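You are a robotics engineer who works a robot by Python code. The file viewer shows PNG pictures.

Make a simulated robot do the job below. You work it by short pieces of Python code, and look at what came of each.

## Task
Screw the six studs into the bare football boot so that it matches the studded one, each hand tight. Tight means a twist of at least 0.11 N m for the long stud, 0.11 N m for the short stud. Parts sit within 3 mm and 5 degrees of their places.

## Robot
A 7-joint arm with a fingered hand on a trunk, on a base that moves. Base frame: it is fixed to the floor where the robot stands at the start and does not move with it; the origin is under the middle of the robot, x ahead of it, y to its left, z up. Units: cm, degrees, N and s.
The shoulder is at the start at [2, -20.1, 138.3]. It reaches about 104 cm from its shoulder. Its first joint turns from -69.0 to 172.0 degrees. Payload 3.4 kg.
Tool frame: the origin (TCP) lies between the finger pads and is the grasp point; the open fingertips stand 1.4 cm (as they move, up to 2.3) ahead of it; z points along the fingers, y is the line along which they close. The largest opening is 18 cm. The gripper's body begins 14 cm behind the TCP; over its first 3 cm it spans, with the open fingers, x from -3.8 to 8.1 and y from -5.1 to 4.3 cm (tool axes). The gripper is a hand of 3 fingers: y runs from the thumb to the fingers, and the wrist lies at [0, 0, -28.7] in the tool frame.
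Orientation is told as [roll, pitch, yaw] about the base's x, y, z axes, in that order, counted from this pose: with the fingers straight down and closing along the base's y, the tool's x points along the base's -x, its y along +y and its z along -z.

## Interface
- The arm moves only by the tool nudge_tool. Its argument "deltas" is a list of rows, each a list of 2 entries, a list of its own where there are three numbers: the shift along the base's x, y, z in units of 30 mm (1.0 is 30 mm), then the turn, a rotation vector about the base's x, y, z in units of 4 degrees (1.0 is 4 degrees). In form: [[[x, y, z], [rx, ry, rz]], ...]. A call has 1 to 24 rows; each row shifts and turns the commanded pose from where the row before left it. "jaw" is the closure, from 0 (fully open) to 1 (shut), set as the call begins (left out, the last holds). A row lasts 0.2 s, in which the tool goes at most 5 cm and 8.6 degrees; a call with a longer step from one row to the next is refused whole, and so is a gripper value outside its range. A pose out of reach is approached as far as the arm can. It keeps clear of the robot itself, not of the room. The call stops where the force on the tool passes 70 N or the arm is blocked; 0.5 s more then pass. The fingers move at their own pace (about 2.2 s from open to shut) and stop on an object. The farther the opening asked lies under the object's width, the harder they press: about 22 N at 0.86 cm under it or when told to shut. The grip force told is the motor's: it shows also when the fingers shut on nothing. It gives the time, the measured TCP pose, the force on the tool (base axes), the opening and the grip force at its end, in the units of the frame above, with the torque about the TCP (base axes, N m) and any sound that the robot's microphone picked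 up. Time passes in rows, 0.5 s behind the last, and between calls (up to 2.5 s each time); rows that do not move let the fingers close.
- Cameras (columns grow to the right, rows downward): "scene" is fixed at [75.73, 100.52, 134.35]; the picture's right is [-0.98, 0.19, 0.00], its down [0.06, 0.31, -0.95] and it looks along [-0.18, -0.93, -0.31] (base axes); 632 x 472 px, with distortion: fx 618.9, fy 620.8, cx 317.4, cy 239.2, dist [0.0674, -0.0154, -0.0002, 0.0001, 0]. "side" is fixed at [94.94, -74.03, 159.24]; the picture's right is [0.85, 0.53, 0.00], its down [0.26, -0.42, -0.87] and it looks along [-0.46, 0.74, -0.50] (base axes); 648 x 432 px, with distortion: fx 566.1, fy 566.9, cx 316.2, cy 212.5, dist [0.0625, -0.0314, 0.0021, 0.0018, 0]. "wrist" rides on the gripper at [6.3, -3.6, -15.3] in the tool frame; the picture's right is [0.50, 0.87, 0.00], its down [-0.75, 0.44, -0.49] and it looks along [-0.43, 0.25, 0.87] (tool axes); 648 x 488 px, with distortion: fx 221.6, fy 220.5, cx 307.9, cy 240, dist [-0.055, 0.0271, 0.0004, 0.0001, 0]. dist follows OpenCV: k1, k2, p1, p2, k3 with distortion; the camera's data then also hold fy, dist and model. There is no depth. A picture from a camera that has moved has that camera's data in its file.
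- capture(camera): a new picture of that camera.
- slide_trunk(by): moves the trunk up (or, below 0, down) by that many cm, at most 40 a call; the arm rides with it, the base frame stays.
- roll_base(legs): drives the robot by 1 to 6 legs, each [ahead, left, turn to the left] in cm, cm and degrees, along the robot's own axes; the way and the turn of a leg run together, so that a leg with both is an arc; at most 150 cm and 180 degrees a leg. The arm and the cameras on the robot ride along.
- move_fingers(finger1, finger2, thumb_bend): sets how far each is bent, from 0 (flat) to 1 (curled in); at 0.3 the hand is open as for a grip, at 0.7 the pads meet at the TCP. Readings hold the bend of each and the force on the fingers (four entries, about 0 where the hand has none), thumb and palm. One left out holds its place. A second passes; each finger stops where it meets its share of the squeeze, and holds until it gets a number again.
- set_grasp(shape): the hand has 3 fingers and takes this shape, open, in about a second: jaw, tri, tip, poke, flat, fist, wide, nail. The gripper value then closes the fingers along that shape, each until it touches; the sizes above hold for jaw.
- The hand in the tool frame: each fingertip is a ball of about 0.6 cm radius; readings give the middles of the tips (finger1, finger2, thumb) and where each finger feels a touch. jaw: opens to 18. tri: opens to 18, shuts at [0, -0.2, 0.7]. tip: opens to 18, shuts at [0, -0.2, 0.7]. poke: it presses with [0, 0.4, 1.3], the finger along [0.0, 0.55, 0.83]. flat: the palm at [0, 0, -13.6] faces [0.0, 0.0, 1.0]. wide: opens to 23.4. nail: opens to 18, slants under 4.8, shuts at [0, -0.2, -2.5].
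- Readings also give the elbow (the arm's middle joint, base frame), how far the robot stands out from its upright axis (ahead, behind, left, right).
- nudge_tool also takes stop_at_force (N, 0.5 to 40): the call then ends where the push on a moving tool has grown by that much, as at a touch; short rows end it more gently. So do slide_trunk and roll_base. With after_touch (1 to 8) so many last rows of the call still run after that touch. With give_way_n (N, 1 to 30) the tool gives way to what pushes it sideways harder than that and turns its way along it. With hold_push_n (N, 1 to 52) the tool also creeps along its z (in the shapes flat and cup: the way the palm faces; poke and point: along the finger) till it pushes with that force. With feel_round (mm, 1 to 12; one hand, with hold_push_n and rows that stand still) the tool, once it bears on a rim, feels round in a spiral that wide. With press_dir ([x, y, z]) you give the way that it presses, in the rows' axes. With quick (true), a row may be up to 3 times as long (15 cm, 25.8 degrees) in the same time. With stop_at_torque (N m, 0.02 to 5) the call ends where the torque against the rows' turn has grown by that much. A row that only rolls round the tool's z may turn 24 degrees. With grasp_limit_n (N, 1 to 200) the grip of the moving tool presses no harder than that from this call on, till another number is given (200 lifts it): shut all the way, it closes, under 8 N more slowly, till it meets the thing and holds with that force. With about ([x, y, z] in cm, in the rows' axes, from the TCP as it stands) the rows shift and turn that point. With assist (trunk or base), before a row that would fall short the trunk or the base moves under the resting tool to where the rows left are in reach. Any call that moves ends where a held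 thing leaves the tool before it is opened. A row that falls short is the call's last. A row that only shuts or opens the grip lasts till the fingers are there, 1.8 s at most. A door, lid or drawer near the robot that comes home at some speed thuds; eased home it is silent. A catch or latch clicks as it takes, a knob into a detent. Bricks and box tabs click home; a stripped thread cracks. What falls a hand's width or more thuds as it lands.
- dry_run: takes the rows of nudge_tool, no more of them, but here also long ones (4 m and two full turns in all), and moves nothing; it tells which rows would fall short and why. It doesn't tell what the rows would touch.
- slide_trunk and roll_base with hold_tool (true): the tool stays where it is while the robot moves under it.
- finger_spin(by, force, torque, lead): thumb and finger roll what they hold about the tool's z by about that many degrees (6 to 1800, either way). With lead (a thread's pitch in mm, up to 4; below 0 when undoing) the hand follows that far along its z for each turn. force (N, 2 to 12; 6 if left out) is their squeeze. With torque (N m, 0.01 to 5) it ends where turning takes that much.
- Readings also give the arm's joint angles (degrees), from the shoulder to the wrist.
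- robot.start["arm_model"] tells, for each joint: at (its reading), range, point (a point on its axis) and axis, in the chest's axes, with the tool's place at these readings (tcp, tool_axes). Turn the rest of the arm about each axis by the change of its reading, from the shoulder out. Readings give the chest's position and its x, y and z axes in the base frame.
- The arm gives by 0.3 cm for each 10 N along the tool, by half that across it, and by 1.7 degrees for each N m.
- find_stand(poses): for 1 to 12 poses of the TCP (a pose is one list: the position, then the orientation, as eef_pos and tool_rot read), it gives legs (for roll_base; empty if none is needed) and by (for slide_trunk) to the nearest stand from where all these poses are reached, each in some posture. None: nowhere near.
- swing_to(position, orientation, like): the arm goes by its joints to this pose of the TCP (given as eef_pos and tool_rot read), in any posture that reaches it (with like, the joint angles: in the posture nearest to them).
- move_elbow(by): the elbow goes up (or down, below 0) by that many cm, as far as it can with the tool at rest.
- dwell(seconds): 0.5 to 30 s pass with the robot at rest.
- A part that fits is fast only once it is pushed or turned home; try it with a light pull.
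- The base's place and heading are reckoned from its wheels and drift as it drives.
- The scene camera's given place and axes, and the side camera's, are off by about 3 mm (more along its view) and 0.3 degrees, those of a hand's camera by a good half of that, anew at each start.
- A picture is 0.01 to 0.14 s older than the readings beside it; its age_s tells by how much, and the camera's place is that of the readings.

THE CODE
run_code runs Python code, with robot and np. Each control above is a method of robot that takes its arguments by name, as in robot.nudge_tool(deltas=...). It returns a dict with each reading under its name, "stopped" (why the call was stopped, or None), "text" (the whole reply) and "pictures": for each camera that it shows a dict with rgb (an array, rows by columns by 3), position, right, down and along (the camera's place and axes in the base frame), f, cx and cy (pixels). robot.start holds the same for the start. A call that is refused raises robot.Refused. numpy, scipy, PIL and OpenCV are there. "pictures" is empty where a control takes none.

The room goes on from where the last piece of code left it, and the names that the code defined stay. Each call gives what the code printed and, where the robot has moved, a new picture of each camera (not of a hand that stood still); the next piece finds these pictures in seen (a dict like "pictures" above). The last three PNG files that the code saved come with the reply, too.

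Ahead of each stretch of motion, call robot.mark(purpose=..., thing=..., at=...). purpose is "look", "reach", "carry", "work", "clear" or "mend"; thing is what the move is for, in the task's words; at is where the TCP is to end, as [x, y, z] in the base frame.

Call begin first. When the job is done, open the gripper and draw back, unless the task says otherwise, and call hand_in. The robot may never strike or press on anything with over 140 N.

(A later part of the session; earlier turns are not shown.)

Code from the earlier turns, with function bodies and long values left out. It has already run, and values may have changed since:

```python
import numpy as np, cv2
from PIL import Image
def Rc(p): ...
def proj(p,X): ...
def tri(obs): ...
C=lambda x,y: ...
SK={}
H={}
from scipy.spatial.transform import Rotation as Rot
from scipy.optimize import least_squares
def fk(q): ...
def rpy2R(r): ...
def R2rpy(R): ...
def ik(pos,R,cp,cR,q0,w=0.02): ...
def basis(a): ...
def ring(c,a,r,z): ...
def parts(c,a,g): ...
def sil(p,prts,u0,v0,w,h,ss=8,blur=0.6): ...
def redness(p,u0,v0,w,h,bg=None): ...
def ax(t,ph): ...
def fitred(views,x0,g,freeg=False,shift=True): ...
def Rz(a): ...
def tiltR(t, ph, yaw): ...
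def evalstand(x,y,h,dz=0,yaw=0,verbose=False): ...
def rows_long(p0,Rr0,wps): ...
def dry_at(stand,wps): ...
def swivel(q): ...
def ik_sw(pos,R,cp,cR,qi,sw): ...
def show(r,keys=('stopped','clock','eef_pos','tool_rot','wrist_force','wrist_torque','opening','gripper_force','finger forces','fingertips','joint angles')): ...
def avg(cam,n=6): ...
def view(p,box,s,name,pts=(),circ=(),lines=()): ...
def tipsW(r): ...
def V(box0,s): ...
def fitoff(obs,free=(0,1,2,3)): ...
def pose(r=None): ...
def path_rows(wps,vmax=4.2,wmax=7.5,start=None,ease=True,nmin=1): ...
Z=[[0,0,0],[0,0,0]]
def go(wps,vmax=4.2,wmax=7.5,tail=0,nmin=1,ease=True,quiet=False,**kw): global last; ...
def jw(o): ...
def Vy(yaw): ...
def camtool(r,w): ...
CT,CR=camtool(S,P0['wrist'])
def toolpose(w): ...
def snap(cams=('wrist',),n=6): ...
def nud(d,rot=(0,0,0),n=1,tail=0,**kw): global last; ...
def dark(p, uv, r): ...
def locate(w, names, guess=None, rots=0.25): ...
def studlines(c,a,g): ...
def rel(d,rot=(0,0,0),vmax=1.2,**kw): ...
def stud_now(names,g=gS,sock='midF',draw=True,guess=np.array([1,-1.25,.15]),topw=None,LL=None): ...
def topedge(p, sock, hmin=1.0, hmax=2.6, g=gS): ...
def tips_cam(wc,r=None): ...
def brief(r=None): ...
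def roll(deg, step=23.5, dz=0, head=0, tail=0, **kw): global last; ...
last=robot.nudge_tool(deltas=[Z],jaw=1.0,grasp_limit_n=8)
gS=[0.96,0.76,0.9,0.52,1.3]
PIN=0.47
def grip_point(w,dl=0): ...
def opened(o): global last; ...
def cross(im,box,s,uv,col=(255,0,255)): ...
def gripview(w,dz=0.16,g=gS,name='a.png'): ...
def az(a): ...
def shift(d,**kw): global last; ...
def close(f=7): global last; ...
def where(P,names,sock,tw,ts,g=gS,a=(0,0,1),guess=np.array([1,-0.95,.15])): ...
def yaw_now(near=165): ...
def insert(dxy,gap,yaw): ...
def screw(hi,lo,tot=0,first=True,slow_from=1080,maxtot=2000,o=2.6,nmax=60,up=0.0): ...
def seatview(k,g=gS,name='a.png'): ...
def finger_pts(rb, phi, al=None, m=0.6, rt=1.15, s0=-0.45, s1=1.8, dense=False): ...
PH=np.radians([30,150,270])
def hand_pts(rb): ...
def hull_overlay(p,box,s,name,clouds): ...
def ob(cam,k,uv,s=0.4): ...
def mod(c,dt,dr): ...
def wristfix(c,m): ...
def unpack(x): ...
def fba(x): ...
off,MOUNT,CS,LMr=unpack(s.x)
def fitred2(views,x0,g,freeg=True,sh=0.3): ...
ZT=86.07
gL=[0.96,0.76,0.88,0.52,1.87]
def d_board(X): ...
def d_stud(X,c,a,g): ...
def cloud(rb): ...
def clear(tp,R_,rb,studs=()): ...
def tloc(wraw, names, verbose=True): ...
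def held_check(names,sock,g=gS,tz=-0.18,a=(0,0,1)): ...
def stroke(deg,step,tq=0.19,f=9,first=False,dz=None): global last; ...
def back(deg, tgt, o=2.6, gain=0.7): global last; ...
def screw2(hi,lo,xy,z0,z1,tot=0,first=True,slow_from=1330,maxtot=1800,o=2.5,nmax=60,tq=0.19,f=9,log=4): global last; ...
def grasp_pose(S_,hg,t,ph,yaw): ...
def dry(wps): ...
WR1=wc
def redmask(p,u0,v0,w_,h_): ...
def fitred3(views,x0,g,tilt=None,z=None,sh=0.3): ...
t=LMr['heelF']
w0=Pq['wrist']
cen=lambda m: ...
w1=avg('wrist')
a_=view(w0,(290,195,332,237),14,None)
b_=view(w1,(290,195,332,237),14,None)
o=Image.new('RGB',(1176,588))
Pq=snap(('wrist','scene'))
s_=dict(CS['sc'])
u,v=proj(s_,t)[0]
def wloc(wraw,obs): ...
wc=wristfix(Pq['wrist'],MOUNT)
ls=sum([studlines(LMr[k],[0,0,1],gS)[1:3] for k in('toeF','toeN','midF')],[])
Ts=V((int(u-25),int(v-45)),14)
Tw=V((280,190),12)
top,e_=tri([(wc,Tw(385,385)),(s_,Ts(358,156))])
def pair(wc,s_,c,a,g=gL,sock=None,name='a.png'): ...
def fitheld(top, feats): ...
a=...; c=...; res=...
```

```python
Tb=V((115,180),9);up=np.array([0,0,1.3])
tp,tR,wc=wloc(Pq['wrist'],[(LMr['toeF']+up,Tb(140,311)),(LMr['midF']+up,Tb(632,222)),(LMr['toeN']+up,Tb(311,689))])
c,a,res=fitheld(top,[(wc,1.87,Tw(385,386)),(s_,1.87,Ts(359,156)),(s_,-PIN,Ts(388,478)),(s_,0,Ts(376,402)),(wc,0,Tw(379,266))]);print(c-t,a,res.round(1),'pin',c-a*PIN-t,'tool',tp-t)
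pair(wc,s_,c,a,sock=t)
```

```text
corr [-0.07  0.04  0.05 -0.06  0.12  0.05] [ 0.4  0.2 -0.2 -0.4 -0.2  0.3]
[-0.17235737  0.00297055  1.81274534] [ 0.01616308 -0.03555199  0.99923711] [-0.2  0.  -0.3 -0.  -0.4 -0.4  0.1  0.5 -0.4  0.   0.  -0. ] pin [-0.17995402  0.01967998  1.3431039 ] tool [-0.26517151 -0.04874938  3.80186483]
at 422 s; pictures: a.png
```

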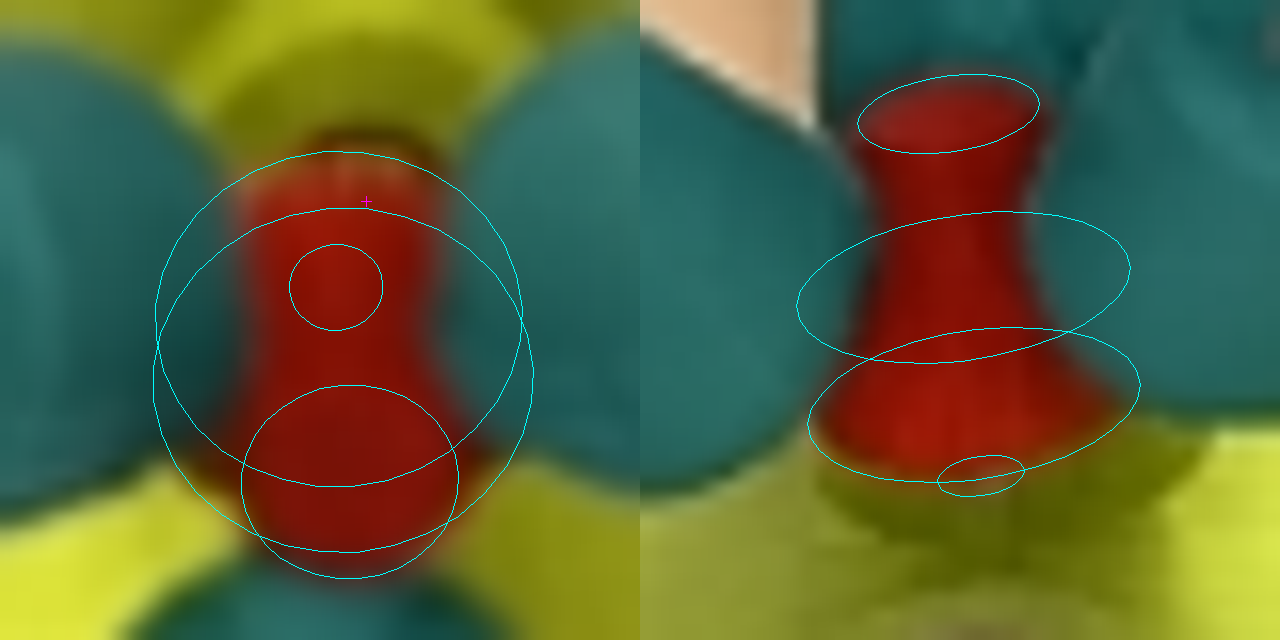

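```python
dep=insert([0.19,-0.02],1.34,235)
if 0.1<dep<0.38:
    robot.mark(purpose="work",thing="long stud",at=[t[0],t[1],105.1])
    XY=(np.array(last['eef_pos'][:2])+t[:2]+[0.05,0.03])/2;zc=last['eef_pos'][2]-0.05;print(XY,zc)
    tot=screw2(285,50,XY,zc,zc-0.3,nmax=2,log=1,tq=0.1,f=7,o=2.1,slow_from=1500);print(last['joint angles'])
seatview('heelF',gL)
```

```text
t425.1 p[78.96, 45.94, 105.57] r[0.2, -0.2, -124.9] F[0.9, 0.8, 0.8] T[0.0, -0.03, 0.02] o1.21 ff[6.6, 6.2, 4.5] j2 137.4 j7 -102.3 stopped in row 5: the force on the tool changed by as much as was asked; the commanded pose now lies on the row's line, as far along as the tool got 
pin depth 0.1
[78.9764881  45.94513436] 105.52
185 t428.7 p[79.1, 45.86, 105.46] r[0.2, -0.7, 49.8] F[2.5, 1.5, 0.0] T[0.0, -0.03, 0.03] o1.37 ff[4.6, 6.3, 4.9] j2 142.8 j7 78.1  
421 t436.3 p[79.03, 45.8, 105.61] r[0.2, -0.6, 49.8] F[6.0, 0.6, -0.2] T[0.03, -0.06, 0.02] o1.28 ff[4.1, 5.2, 6.1] j2 144.7 j7 76.4  
total 421
[-58.8, 144.7, 16.6, 55.1, -34.8, 68.3, 76.4]
at 436 s; pictures: scene, wrist, side, a.png
```

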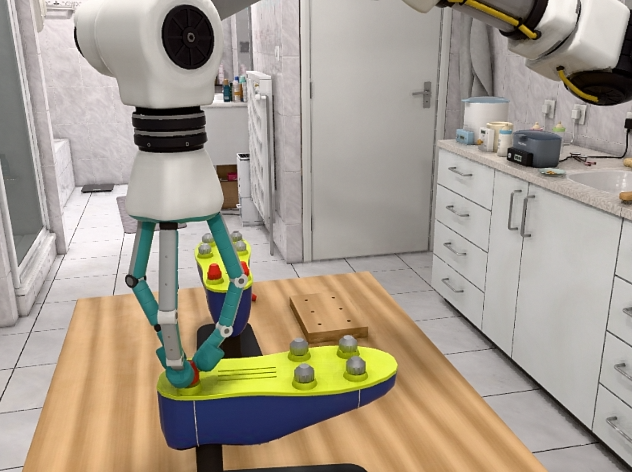

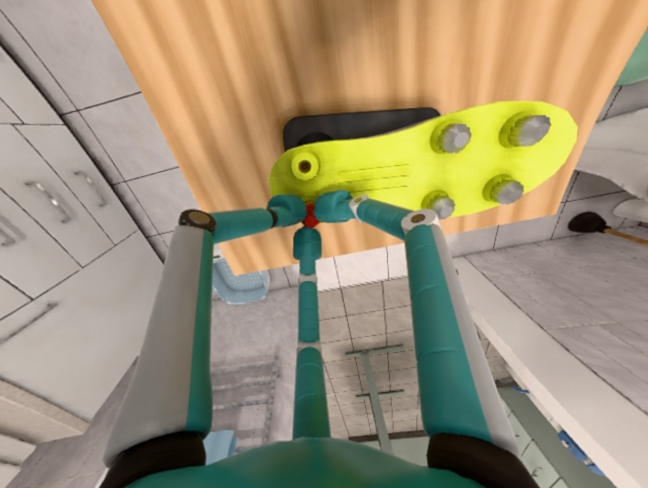

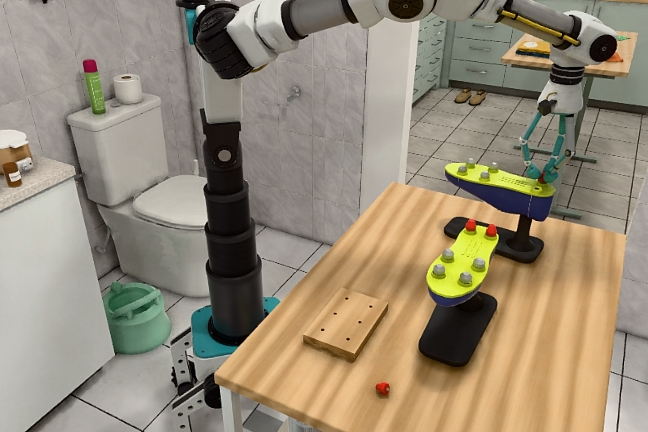

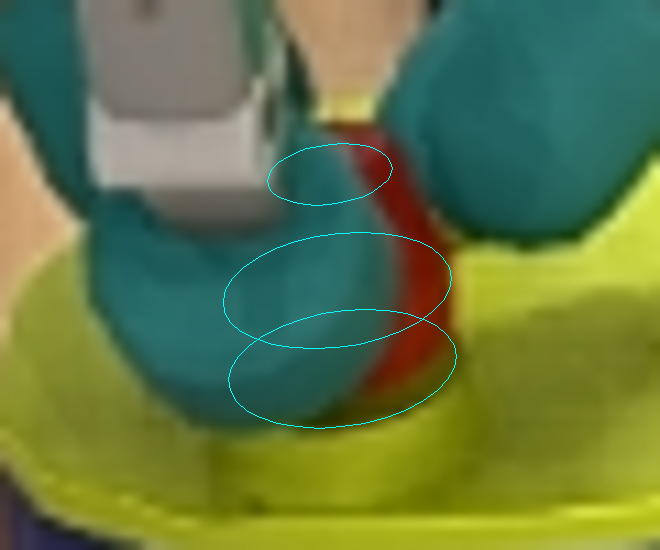

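```python
XY=XY+[0.12,0.0]
tot=screw2(288,52,XY,zc-0.06,zc-0.38,tot=tot,first=False,nmax=4,log=1,tq=0.1,f=7,o=2.1,slow_from=1500);print(last['joint angles'])
seatview('heelF',gL)
for yaw in range(85,160,8): print(yaw,clear(LMr['heelF']+[0,0,1.12],Vy(yaw),1.7,[(LMr['heelN']-[0,0,0.76],[0,0,1.],[1.08,0.76,0.01,0.01,0.77])])[2:],clear(LMr['heelN']+[0,0,1.15],Vy(yaw),1.7,[(LMr['heelF'],[0,0,1.],gL)])[2:],clear(LMr['heelN']+[0,0,2.1],Vy(yaw),1.45,[(LMr['heelF'],[0,0,1.],gL)])[2:])
```

```text
657 t444.3 p[79.0, 45.86, 105.44] r[0.1, -0.7, 51.9] F[3.4, -2.1, 1.2] T[-0.04, -0.01, 0.04] o1.1 ff[5.9, 7.0, 6.1] j2 144.7 j7 74.4  
893 t452.1 p[79.11, 45.89, 105.38] r[0.3, -0.3, 51.7] F[1.0, -1.5, 1.1] T[-0.03, 0.0, 0.0] o1.18 ff[5.1, 5.9, 6.7] j2 145.0 j7 74.0  
1130 t459.7 p[78.9, 45.86, 105.28] r[0.0, -0.4, 51.8] F[1.7, -1.7, 1.8] T[-0.04, -0.01, 0.03] o1.16 ff[5.3, 6.2, 7.0] j2 144.6 j7 74.5  
1366 t466.9 p[78.96, 45.99, 105.27] r[0.2, -0.6, 52.0] F[0.7, -2.1, 1.6] T[-0.01, 0.02, 0.04] o1.11 ff[5.5, 5.2, 7.5] j2 144.9 j7 73.9  
total 1366
[-59.9, 144.9, 16.7, 54.6, -34.5, 67.9, 73.9]
85 [0.04] [-0.1] [0.24]
93 [-0.13] [0.23] [0.48]
101 [-0.28] [0.57] [0.74]
109 [-0.37] [0.92] [1.03]
117 [-0.37] [1.16] [1.27]
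125 [-0.37] [0.85] [0.99]
133 [-0.28] [0.52] [0.73]
141 [-0.12] [0.17] [0.47]
149 [0.1] [-0.11] [0.26]
157 [0.35] [-0.37] [0.01]
at 467 s; pictures: scene, wrist, side, a.png
```

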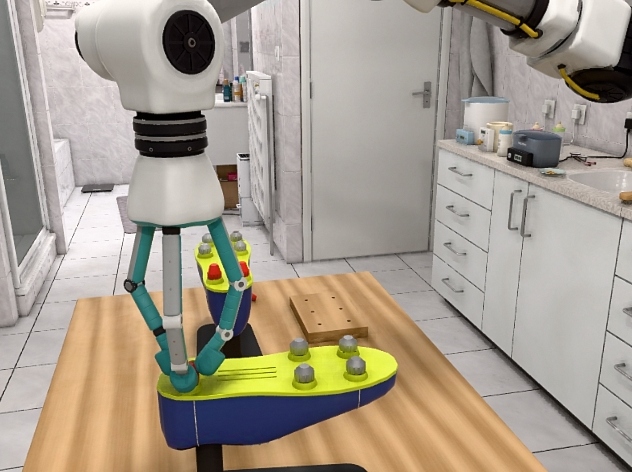

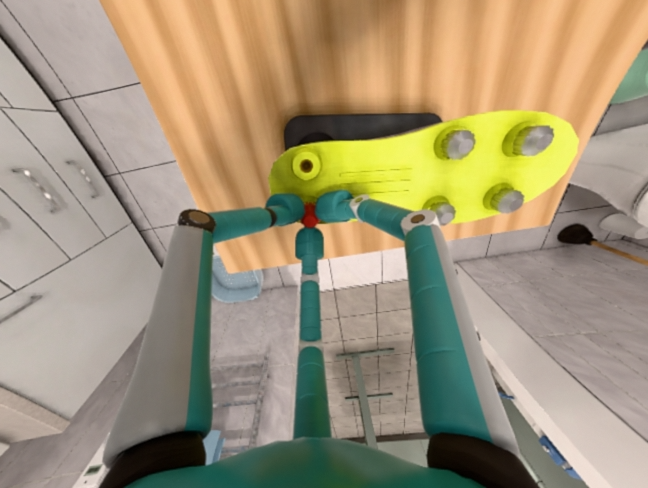

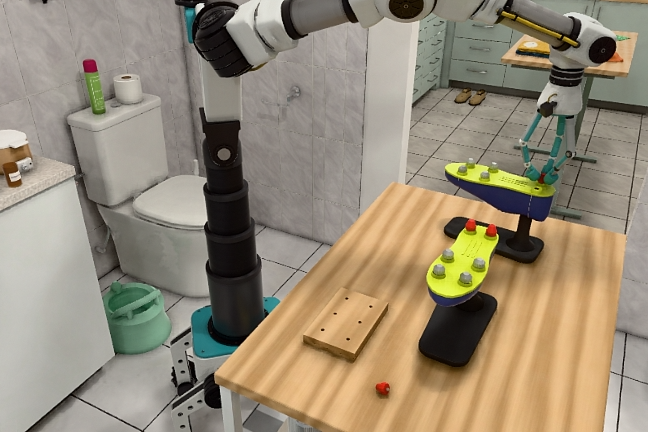

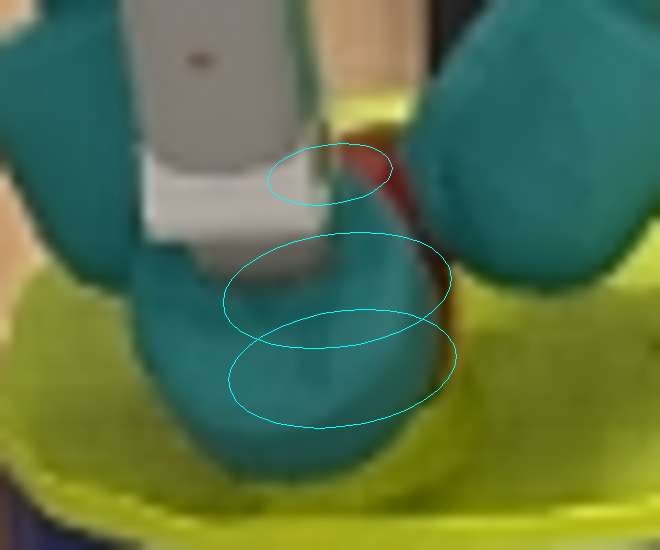

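```python
p_,_=pose();dz=104.32-p_[2];dxy=XY+[-0.08,-0.03]-p_[:2]
rows=[Z]+[[[dxy[0]/3/4,dxy[1]/3/4,0],[0,0,23.4/4]]]*4+[[[0,0,dz/3/3],[0,0,20/4]]]*3
last=robot.nudge_tool(deltas=rows,jaw=jw(2.5));brief()
close(9)
XY2=XY+[-0.08,-0.03]
if min(last['finger forces'][j] for j in(0,1,4))>3:
    tot=screw2(206,148,XY2,104.3,104.3,tot=tot,first=True,log=1,slow_from=0,maxtot=1750);print(last['fingertips'],last.get('touch'))
seatview('heelF',gL)
```

```text
Traceback (most recent call last):
  File "code73", line 4, in <module>
    last=robot.nudge_tool(deltas=rows,jaw=jw(2.5));brief()
Refused: row 6 steps farther than a row can; nothing moved
at 467 s; pictures: scene, wrist, side
```

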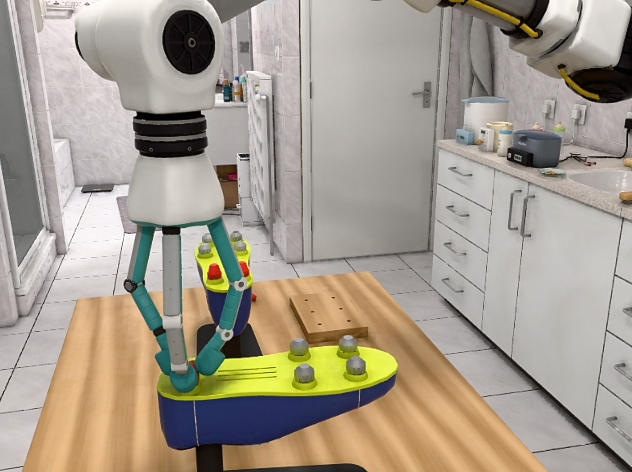

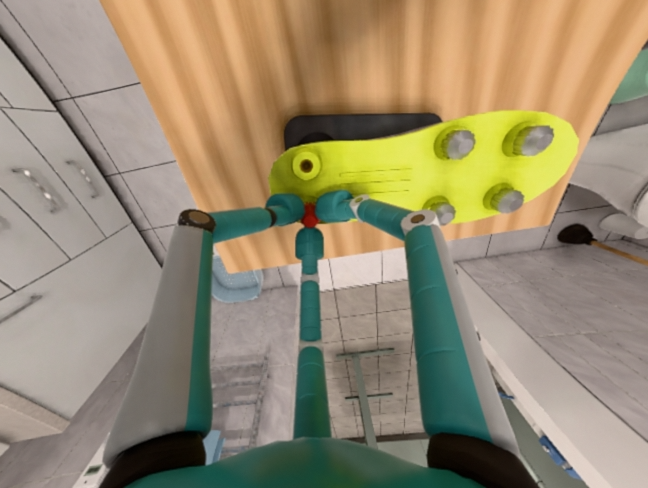

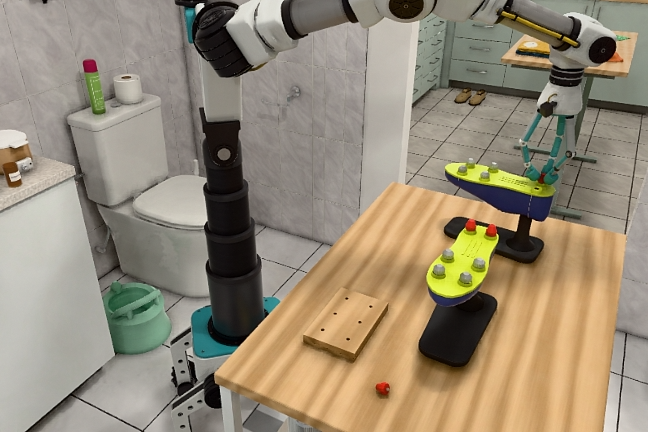

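```python
rows=[Z]+[[[dxy[0]/3/4,dxy[1]/3/4,dz/3/4],[0,0,8.4/4]]]*4
last=robot.nudge_tool(deltas=rows,jaw=jw(2.5));brief()
close(9)
XY2=XY+[-0.05,-0.03]
if min(last['finger forces'][j] for j in(0,1,4))>3:
    tot=screw2(86,32,XY2,104.3,104.3,tot=tot,first=True,log=1,slow_from=0,maxtot=1750);print(last['fingertips'],last.get('touch'))
seatview('heelF',gL)
```

```text
t469.5 p[79.17, 45.94, 104.26] r[0.3, -0.3, 85.5] F[1.2, -0.8, -0.4] T[-0.05, 0.0, 0.01] o2.45 ff[0.1, 0.0, 0.0] j2 143.4 j7 41.2  
t470.6 p[79.19, 45.95, 104.22] r[0.3, -0.4, 85.6] F[1.3, 0.0, 0.4] T[-0.03, -0.04, 0.02] o1.46 ff[8.4, 8.3, 9.3] j2 143.3 j7 41.2  
[[1.13, 0.74, 0.69], [-1.13, 0.7, 0.73], [0.03, -1.35, 0.68]] [[0.76, 0.57, 0.64], [-0.88, 0.57, 0.66], [-0.02, -0.89, 0.64]]
1419 t472.4 p[79.17, 45.95, 104.21] r[0.5, -0.4, 32.1] F[0.9, -0.5, -0.3] T[-0.01, -0.02, -0.04] o1.46 ff[8.3, 8.0, 10.0] j2 146.2 j7 92.2  
1473 t477.4 p[79.16, 45.95, 104.27] r[0.0, -0.5, 32.3] F[0.9, 0.1, -0.1] T[0.0, -0.03, 0.11] o1.59 ff[7.8, 7.8, 8.9] j2 146.0 j7 92.6  
1526 t482.1 p[78.88, 45.87, 104.41] r[0.5, -0.2, 32.4] F[-2.4, -0.6, 0.2] T[0.02, 0.03, 0.18] o1.64 ff[8.8, 11.9, 7.4] j2 145.5 j7 92.5  
1580 t486.4 p[79.0, 45.75, 104.31] r[0.4, -0.3, 31.9] F[-1.7, -1.9, 0.1] T[-0.01, -0.03, 0.2] o1.42 ff[9.5, 11.7, 8.6] j2 145.7 j7 92.8  
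1620 t491.6 p[79.09, 45.91, 104.29] r[0.3, -0.5, 45.7] F[3.2, -1.0, 0.4] T[-0.02, -0.04, 0.14] o1.6 ff[8.4, 9.4, 11.3] j2 144.9 j7 80.2 stopped in row 7: the torque grew by the amount asked; the commanded pose is now the measured one 
total 1620
[[1.27, 0.4, 0.67], [-0.87, 0.87, 0.75], [0.04, -1.24, 0.75]] [[1.04, 0.26, 0.57], [-0.58, 0.66, 0.58], [0.05, -0.85, 0.75]]
at 492 s; pictures: scene, wrist, side, a.png
```

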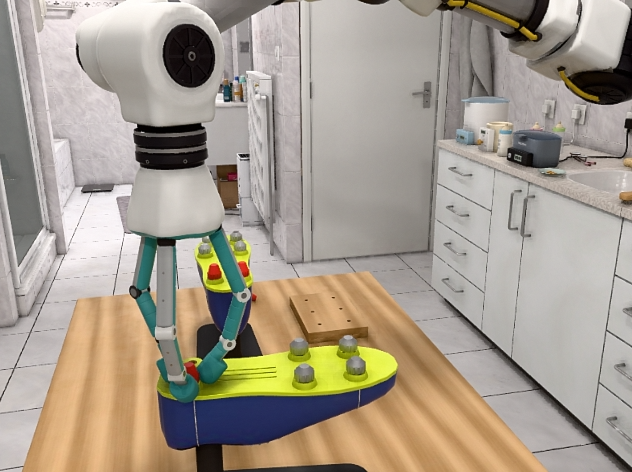

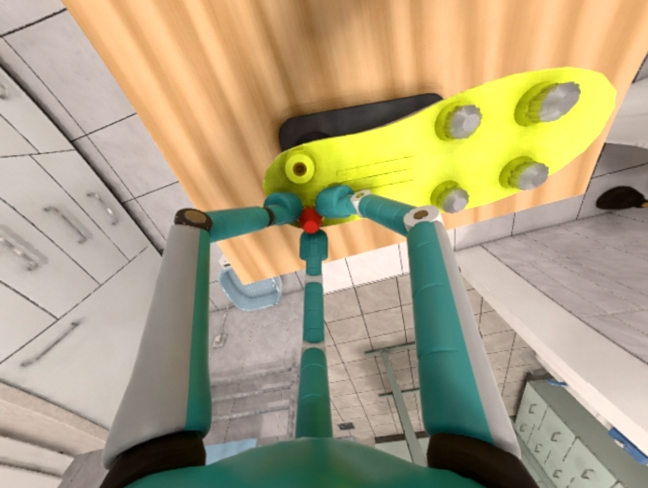

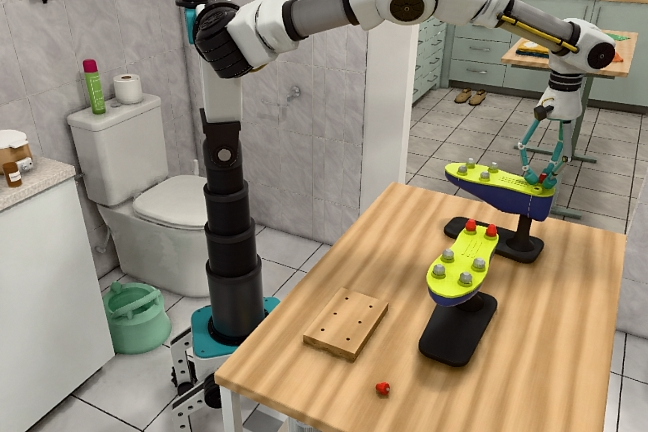

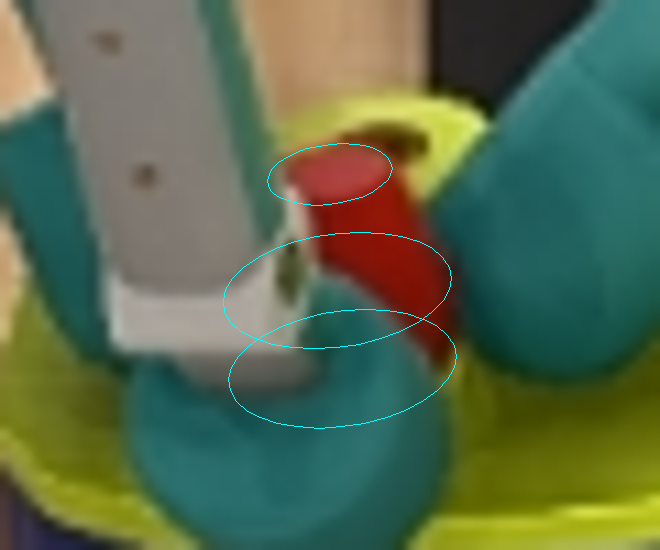

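```python
print([l for l in last['text'].split('\n') if 'sound' in l or 'crack' in l])
def redmask(p,u0,v0,w_,h_):
    a=p['rgb'][v0:v0+h_,u0:u0+w_].astype(float)
    e=(a[...,0]-2.0*a[...,1])/(a[...,0]+25);return np.clip((e+0.12)/0.55,0,1)
x2,c=fitred3([(CS['w4'],(267,252),(17,17)),(CS['w11'],(586,214),(27,16)),(CS['sd'],(383,388),(11,10)),(WR1,(436,174),(12,11))],[69.5,-11.35,87.2,110,172],gL);print(x2.round(2),c)
c2=x2[:3];a2_=ax(*x2[3:5]);print('lowest',[round(float(r_[:,2].min()-ZT),2) for r_ in studlines(c2,a2_,gL)])
ims=[view(CS['w4'],(246,232,288,272),11,None,lines=studlines(c2,a2_,gL)),view(CS['w11'],(560,194,615,234),11,None,lines=studlines(c2,a2_,gL)),view(WR1,(426,164,446,184),22,None,lines=studlines(c2,a2_,gL))]
o=Image.new('RGB',(462+605+440,440));o.paste(ims[0],(0,0));o.paste(ims[1],(462,0));o.paste(ims[2],(1067,0));o.save('a.png')
def core(rb):
    # ball and link middles only
    out=[]
    for i,ph in enumerate(PH):
        r_=np.broadcast_to(rb,3)[i];er=np.array([np.cos(ph),np.sin(ph),0]);al=np.radians(41 if i<2 else 33);b=r_*er+[0,0,0.72];e=np.sin(al)*er+[0,0,-np.cos(al)]
        j2=b+3.3*e;j1=(4.95+0.42*r_)*er+[0,0,-6.7];j0=3.0*er+[0,0,-13.5]
        out.append(np.array([p+(q-p)*t for p,q in((b,j2),(j2,j1),(j1,j0)) for t in np.linspace(0,1,12)]))
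    return out
def r2_pose(c,a,tau,ph,hz=1.25,lift=0.05):
    R_=tiltR(tau,ph,ph-90);u=-R_[:,1];cen=c+a*hz+[0,0,lift]+0.77*u;return cen-0.72*R_[:,2],R_
tpk,Rk=r2_pose(c2,a2_,55,x2[4]);print(tpk)
for rb in(1.78,1.5,1.35):
    print(rb,[(round(float((X[:,2]-ZT).min()-0.6),2),round(float(d_board(X).min()-0.72),2),round(float(d_stud(X,c2,a2_,gL).min()-0.58),2)) for X in[tpk+f@Rk.T for f in core(rb)]],clear(tpk,Rk,rb))
```

```text
[]
[ 69.54 -11.29  87.14 109.9  175.16  -0.13  -0.19  -0.21   0.13   0.3   -0.05  -0.08  -0.07] 24.848688277718086
lowest [0.18, -0.08, -0.05, 1.0]
[ 68.22405987 -11.17869595  87.81205219]
1.78 [(0.0, 6.67, 0.23), (0.0, 0.44, 0.23), (2.19, 7.98, 0.44)] [-0.82, 0.53]
1.5 [(0.11, 6.61, -0.04), (0.11, 0.5, -0.04), (1.96, 7.76, 0.16)] [-0.71, 0.58]
1.35 [(0.18, 6.53, -0.18), (0.18, 0.53, -0.18), (1.83, 7.64, 0.01)] [-0.65, 0.61]
at 492 s; pictures: a.png
```

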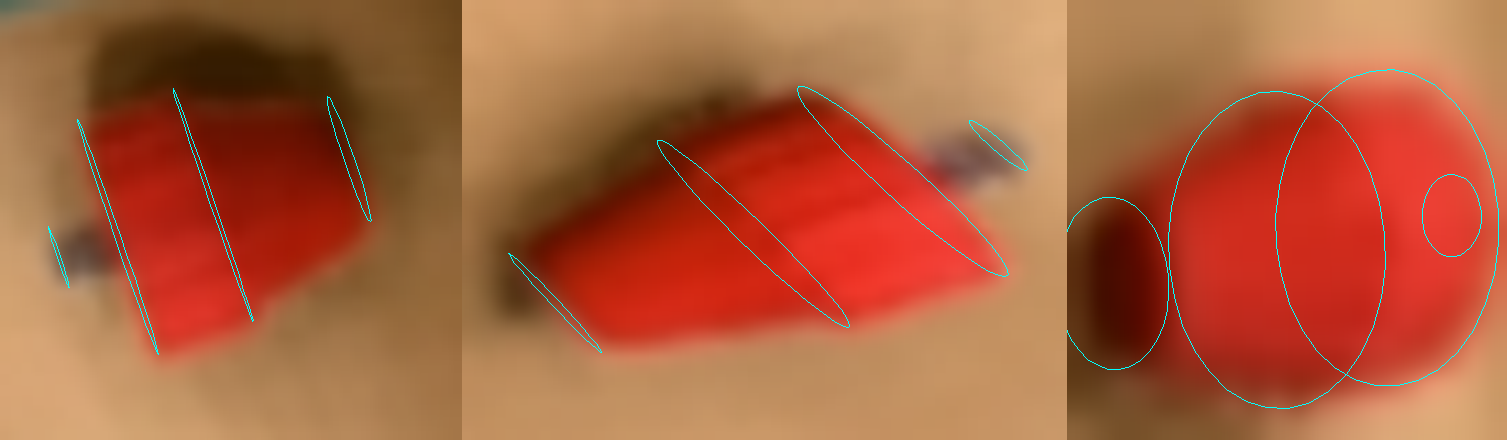

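```python
c2=np.array([69.53,-11.3,87.18]);PH2=174.5;a2_=ax(110.5,PH2)
tpk,Rk=r2_pose(c2,a2_,55,PH2,lift=0.07);bk=-Rk[:,2];p_,_=pose();y2=PH2-90
hN=LMr['heelN']
WP=[(p_+[0,0,3],Vy(46)),([67,34,110.5],tiltR(5,PH2,55)),([58,10,106],tiltR(28,PH2,72)),([60,-9,96.5],tiltR(50,PH2,y2)),(tpk+bk*3,Rk)]
w=WP+[(tpk,Rk),(tpk+[0,0,1.5],Rk),([66,-12,90],tiltR(18,PH2,y2)),([66,-12,88.5],tiltR(-19,PH2,y2)),([65,-12,90],tiltR(10,PH2,y2)),([65,-12,88.3],tiltR(33,PH2,y2)),([61,-8,100],tiltR(20,PH2,100)),([60,10,109],Vy(115)),([72,35,111],Vy(140)),(hN+[0,0,3],Vy(155)),(hN+[0,0,2],Vy(78)),(hN+[0,0,2],Vy(155))]
print(dry(w))
```

```text
every row is in reach
at 492 s; pictures: scene, wrist, side
```

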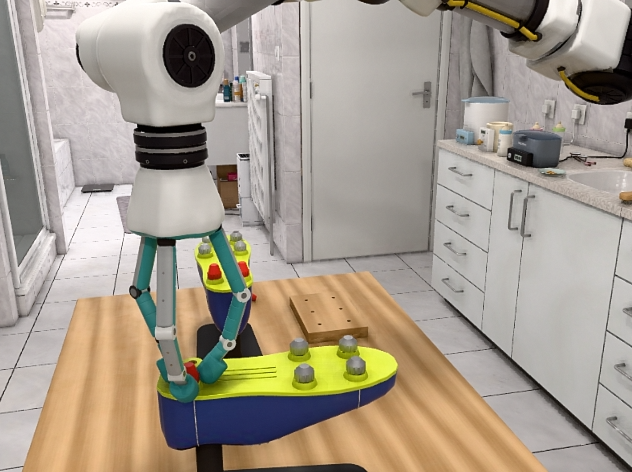

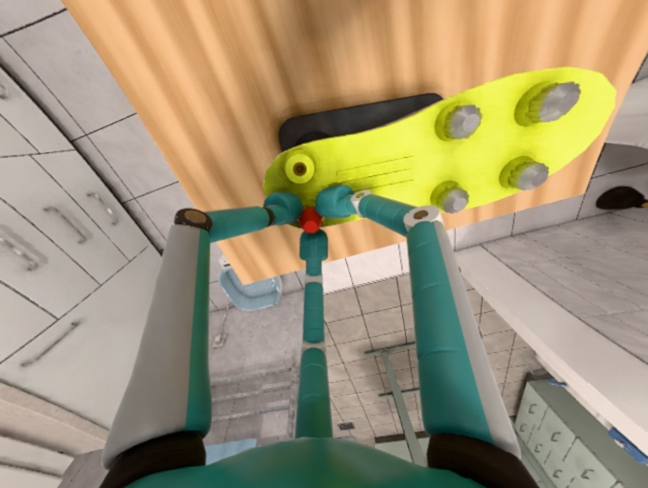

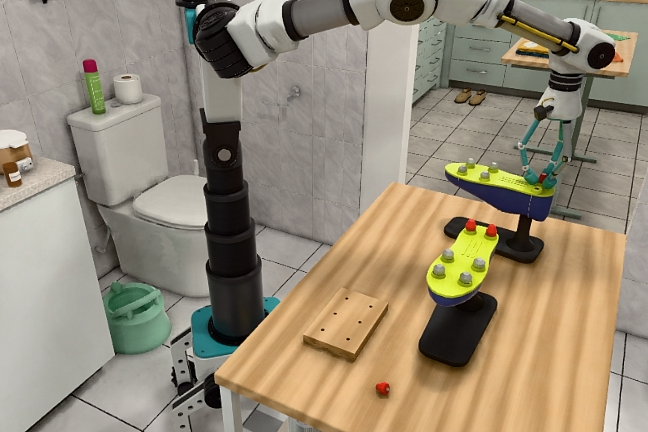

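```python
robot.mark(purpose="clear",thing="long stud",at=[79,45.9,107.3])
opened(2.4);brief()
robot.mark(purpose="reach",thing="long stud",at=[float(x) for x in tpk])
p_,_=pose();WP[0]=(p_+[0,0,3.2],Vy(46))
go(WP,quiet=True);brief();print(last['joint angles'],last['elbow'],last['fingertips'])
Pq=snap(('wrist','side'));print({k:proj(wristfix(Pq['wrist'],MOUNT),LMr[k])[0].round() for k in H})
wc=wristfix(Pq['wrist'],MOUNT);u,v=proj(wc,c2+a2_*0.9)[0];view(wc,(u-30,v-30,u+30,v+30),12,'a.png',lines=studlines(c2,a2_,gL))
```

```text
t493.3 p[79.04, 46.01, 104.28] r[0.4, -0.6, 45.7] F[0.0, 0.3, -0.2] T[0.0, -0.02, 0.02] o2.59 ff[0.0, 0.0, 0.0] j2 144.9 j7 80.1  
t498.7 p[65.77, -10.81, 89.63] r[-55.2, -0.1, 84.5] F[-0.3, 0.2, -1.4] T[-0.03, 0.0, 0.01] o2.48 ff[0.1, 0.1, 0.0] j2 145.2 j7 67.6  
[95.9, 145.2, -119.6, 119.2, -162.1, 29.2, 67.6] [15.06, -19.84, 124.52] [[1.62, 0.92, 0.64], [-1.61, 0.93, 0.74], [-0.03, -1.93, 0.67]]
{'h1': array([396., 416.]), 'h2': array([352., 460.]), 'h3': array([318., 495.]), 'h4': array([338., 344.]), 'h5': array([308., 386.]), 'h6': array([284., 421.])}
at 499 s; pictures: scene, wrist, side, a.png
```

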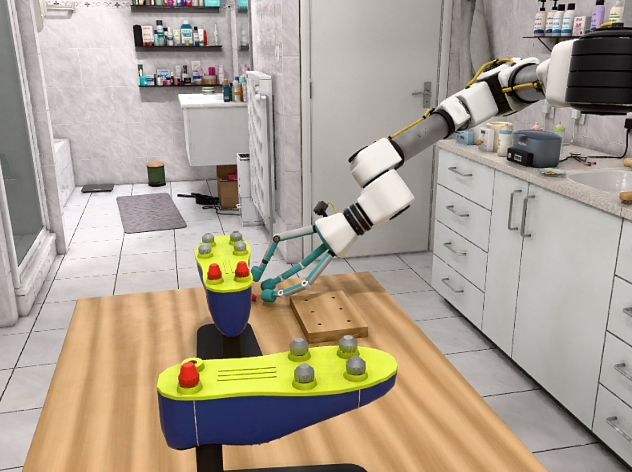

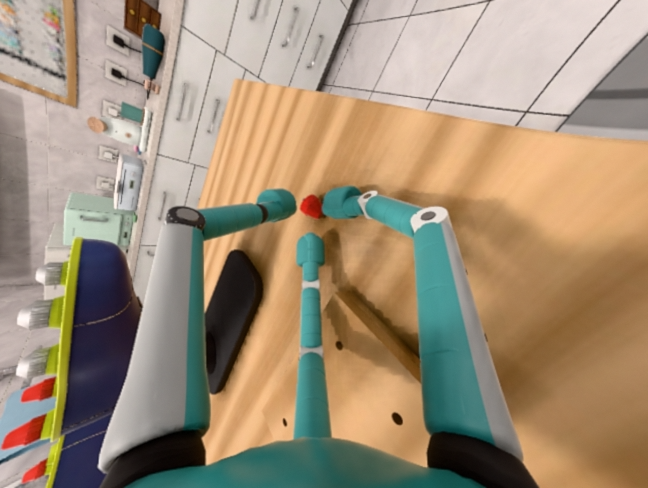

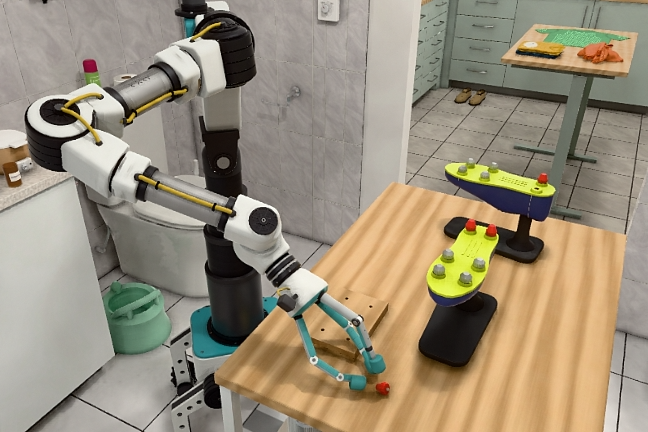

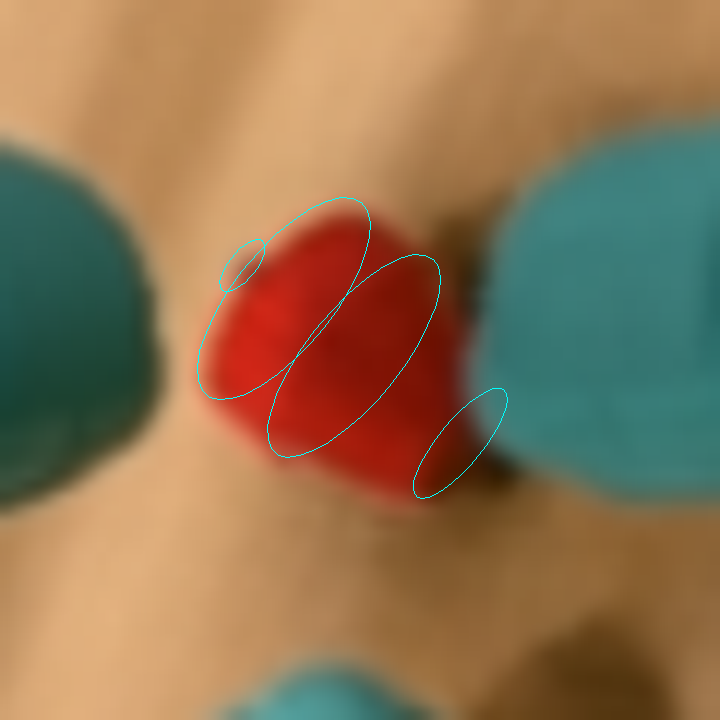

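```python
tp,tR,wc=tloc(Pq['wrist'],['h1','h4','h6'])
view(wc,(u-30,v-30,u+30,v+30),12,'a.png',lines=studlines(c2,a2_,gL))
print(tp-(tpk+bk*3),pose()[0]-tp)
s2=dict(CS['sd']);s2['rgb']=Pq['side']['rgb']
F=[finger_pts(1.87,p,al=(40 if i<2 else 32),m=0.52) for i,p in enumerate(PH)]
hull_overlay(s2,(335,345,400,405),12,'b.png',[tp+x@tR.T for f in F for x in f[:2]]+parts(c2,a2_,gL))
```

```text
tool [ 65.78 -11.02  89.56] [-55.4  -0.   84.6] corr [ 0.06  0.01 -0.    0.   -0.21 -0.  ] res [ 0.4 -0.2 -0.4  0.8 -0.1 -0.1]
[ 0.01296807 -0.08223722 -0.01936963] [-0.01392203  0.21028226  0.07267744]
at 499 s; pictures: a.png, b.png
```

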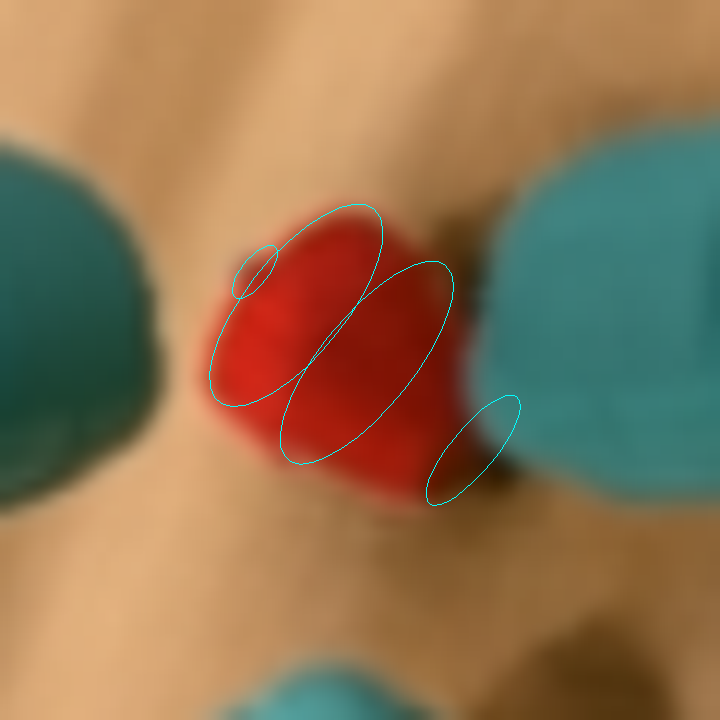

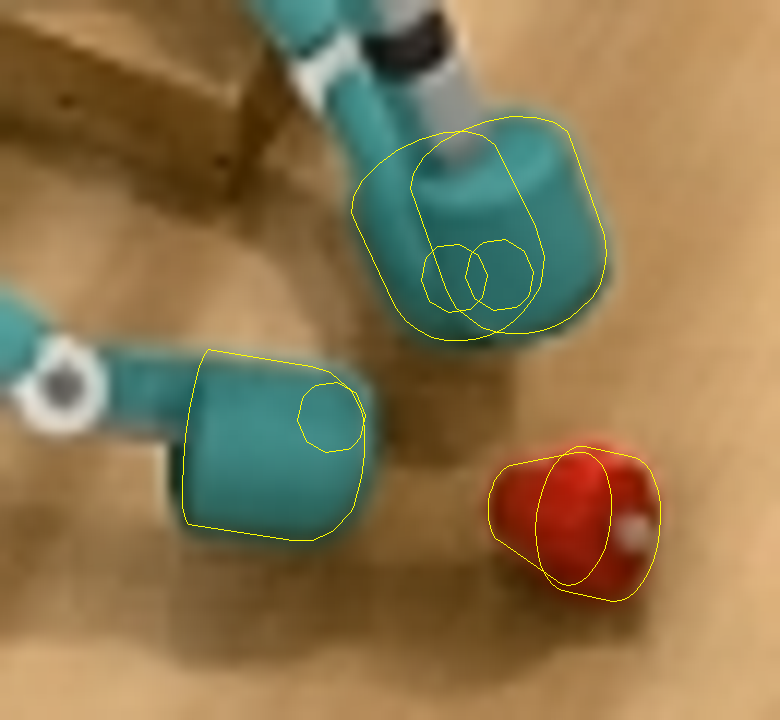

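```python
e=np.array([0.0,0.17,0.06])
go([(tpk+bk*1.5+e+[0,0,0.1],Rk),(tpk+e,Rk)],vmax=0.35,quiet=True,stop_at_force=2.5);brief();print(last['finger forces'],last.get('touch'))
Pq=snap(('wrist','side'));print({k:proj(wristfix(Pq['wrist'],MOUNT),LMr[k])[0].round() for k in H})
```

```text
t501.3 p[68.3, -11.12, 87.86] r[-55.2, -0.1, 84.5] F[0.3, 0.2, 0.2] T[0.0, 0.0, 0.0] o2.48 ff[0.0, 0.1, 0.0] j2 141.8 j7 67.5  
[0.0, 0.1, 0.0, 0.1, 0.0, 0.0] None
{'h1': array([428., 501.]), 'h2': array([368., 547.]), 'h3': array([324., 586.]), 'h4': array([348., 388.]), 'h5': array([311., 433.]), 'h6': array([283., 468.])}
at 501 s; pictures: scene, wrist, side
```

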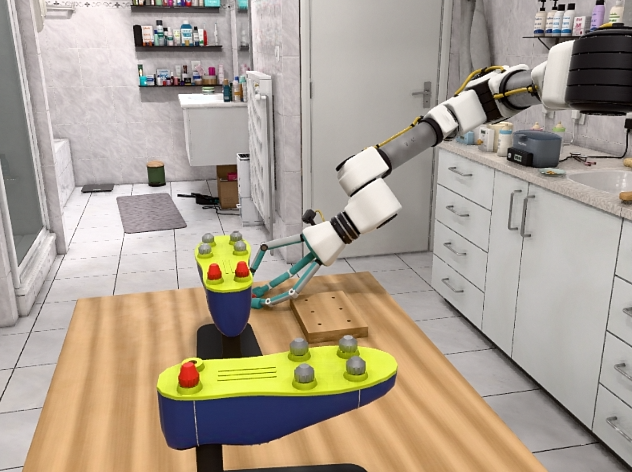

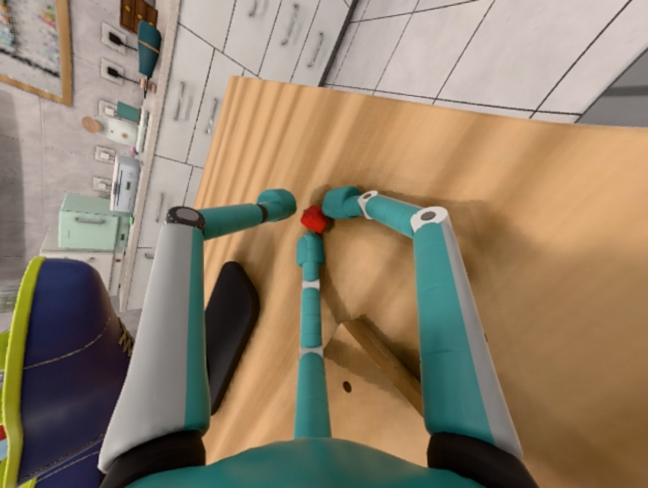

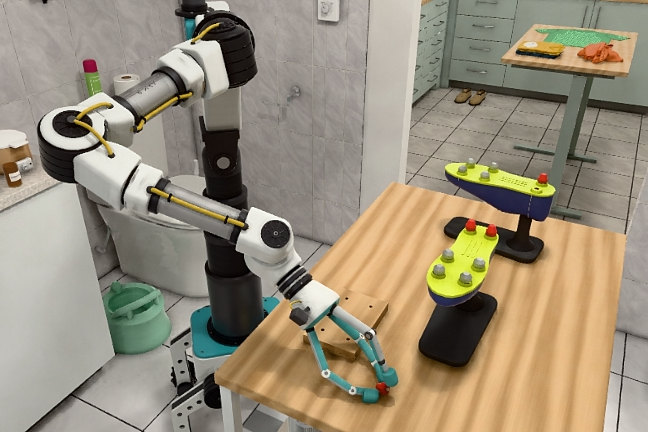

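```python
tp,tR,wc=tloc(Pq['wrist'],['h4'])
tips=tp+np.array(last['fingertips'])@tR.T
yb=np.cross([0,0,1],a2_);yb/=np.linalg.norm(yb);xb=np.cross(a2_,yb);Bs=np.array([xb,yb,a2_]);print(Bs.round(2));print(((tips-c2)@Bs.T).round(2),(tips[:,2]-ZT).round(2),tp-tpk)
view(wc,(280,190,345,255),12,'a.png',lines=studlines(c2,a2_,gL),circ=[(t_,0.5) for t_ in tips])
s2=dict(CS['sd']);s2['rgb']=Pq['side']['rgb']
hull_overlay(s2,(350,360,410,412),13,'b.png',[tp+x@tR.T for f in F for x in f[:1]]+parts(c2,a2_,gL))
```

```text
tool [ 68.26 -10.94  87.78] [-55.2  -0.1  84.8] corr [-0.09  0.01 -0.01  0.    0.03  0.03] res [0. 0.]
[[-0.35  0.03  0.94]
 [-0.1  -1.    0.  ]
 [-0.93  0.09 -0.35]]
[[-0.04  1.38  1.4 ]
 [-0.11 -1.85  1.36]
 [ 1.56 -0.27 -0.96]] [0.59 0.53 2.91] [ 0.03816463  0.23067583 -0.07643777]
at 501 s; pictures: a.png, b.png
```

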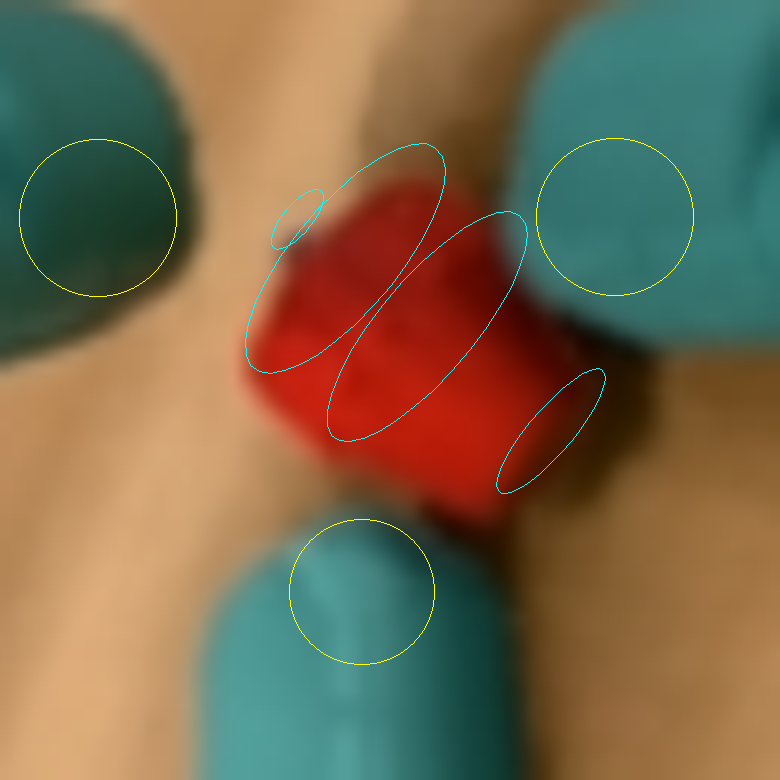

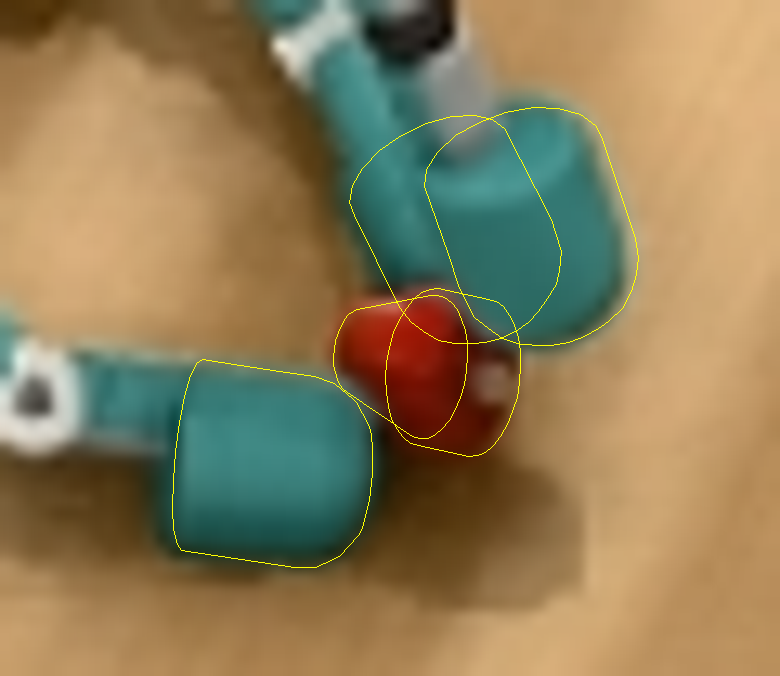

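```python
close(6);print(last['gripper_force'],last.get('mean force'))
Pq=snap(('wrist','side'));WG=Pq['wrist']
view(WG,(280,190,345,255),11,'a.png');view(Pq['side'],(355,360,410,410),13,'b.png')
```

```text
t502.4 p[68.31, -11.13, 87.86] r[-55.2, -0.1, 84.5] F[1.0, 0.5, 1.2] T[0.0, -0.03, -0.01] o1.27 ff[5.6, 5.8, 5.7] j2 141.8 j7 67.5  
[[1.21, 0.73, 0.85], [-1.37, 0.69, 0.68], [-0.03, -1.08, 0.72]] [[0.79, 0.62, 0.76], [-1.0, 0.58, 0.79], [-0.05, -0.71, 0.79]]
5.8 [0.09, -0.23, 0.23]
at 502 s; pictures: scene, wrist, side, a.png, b.png
```

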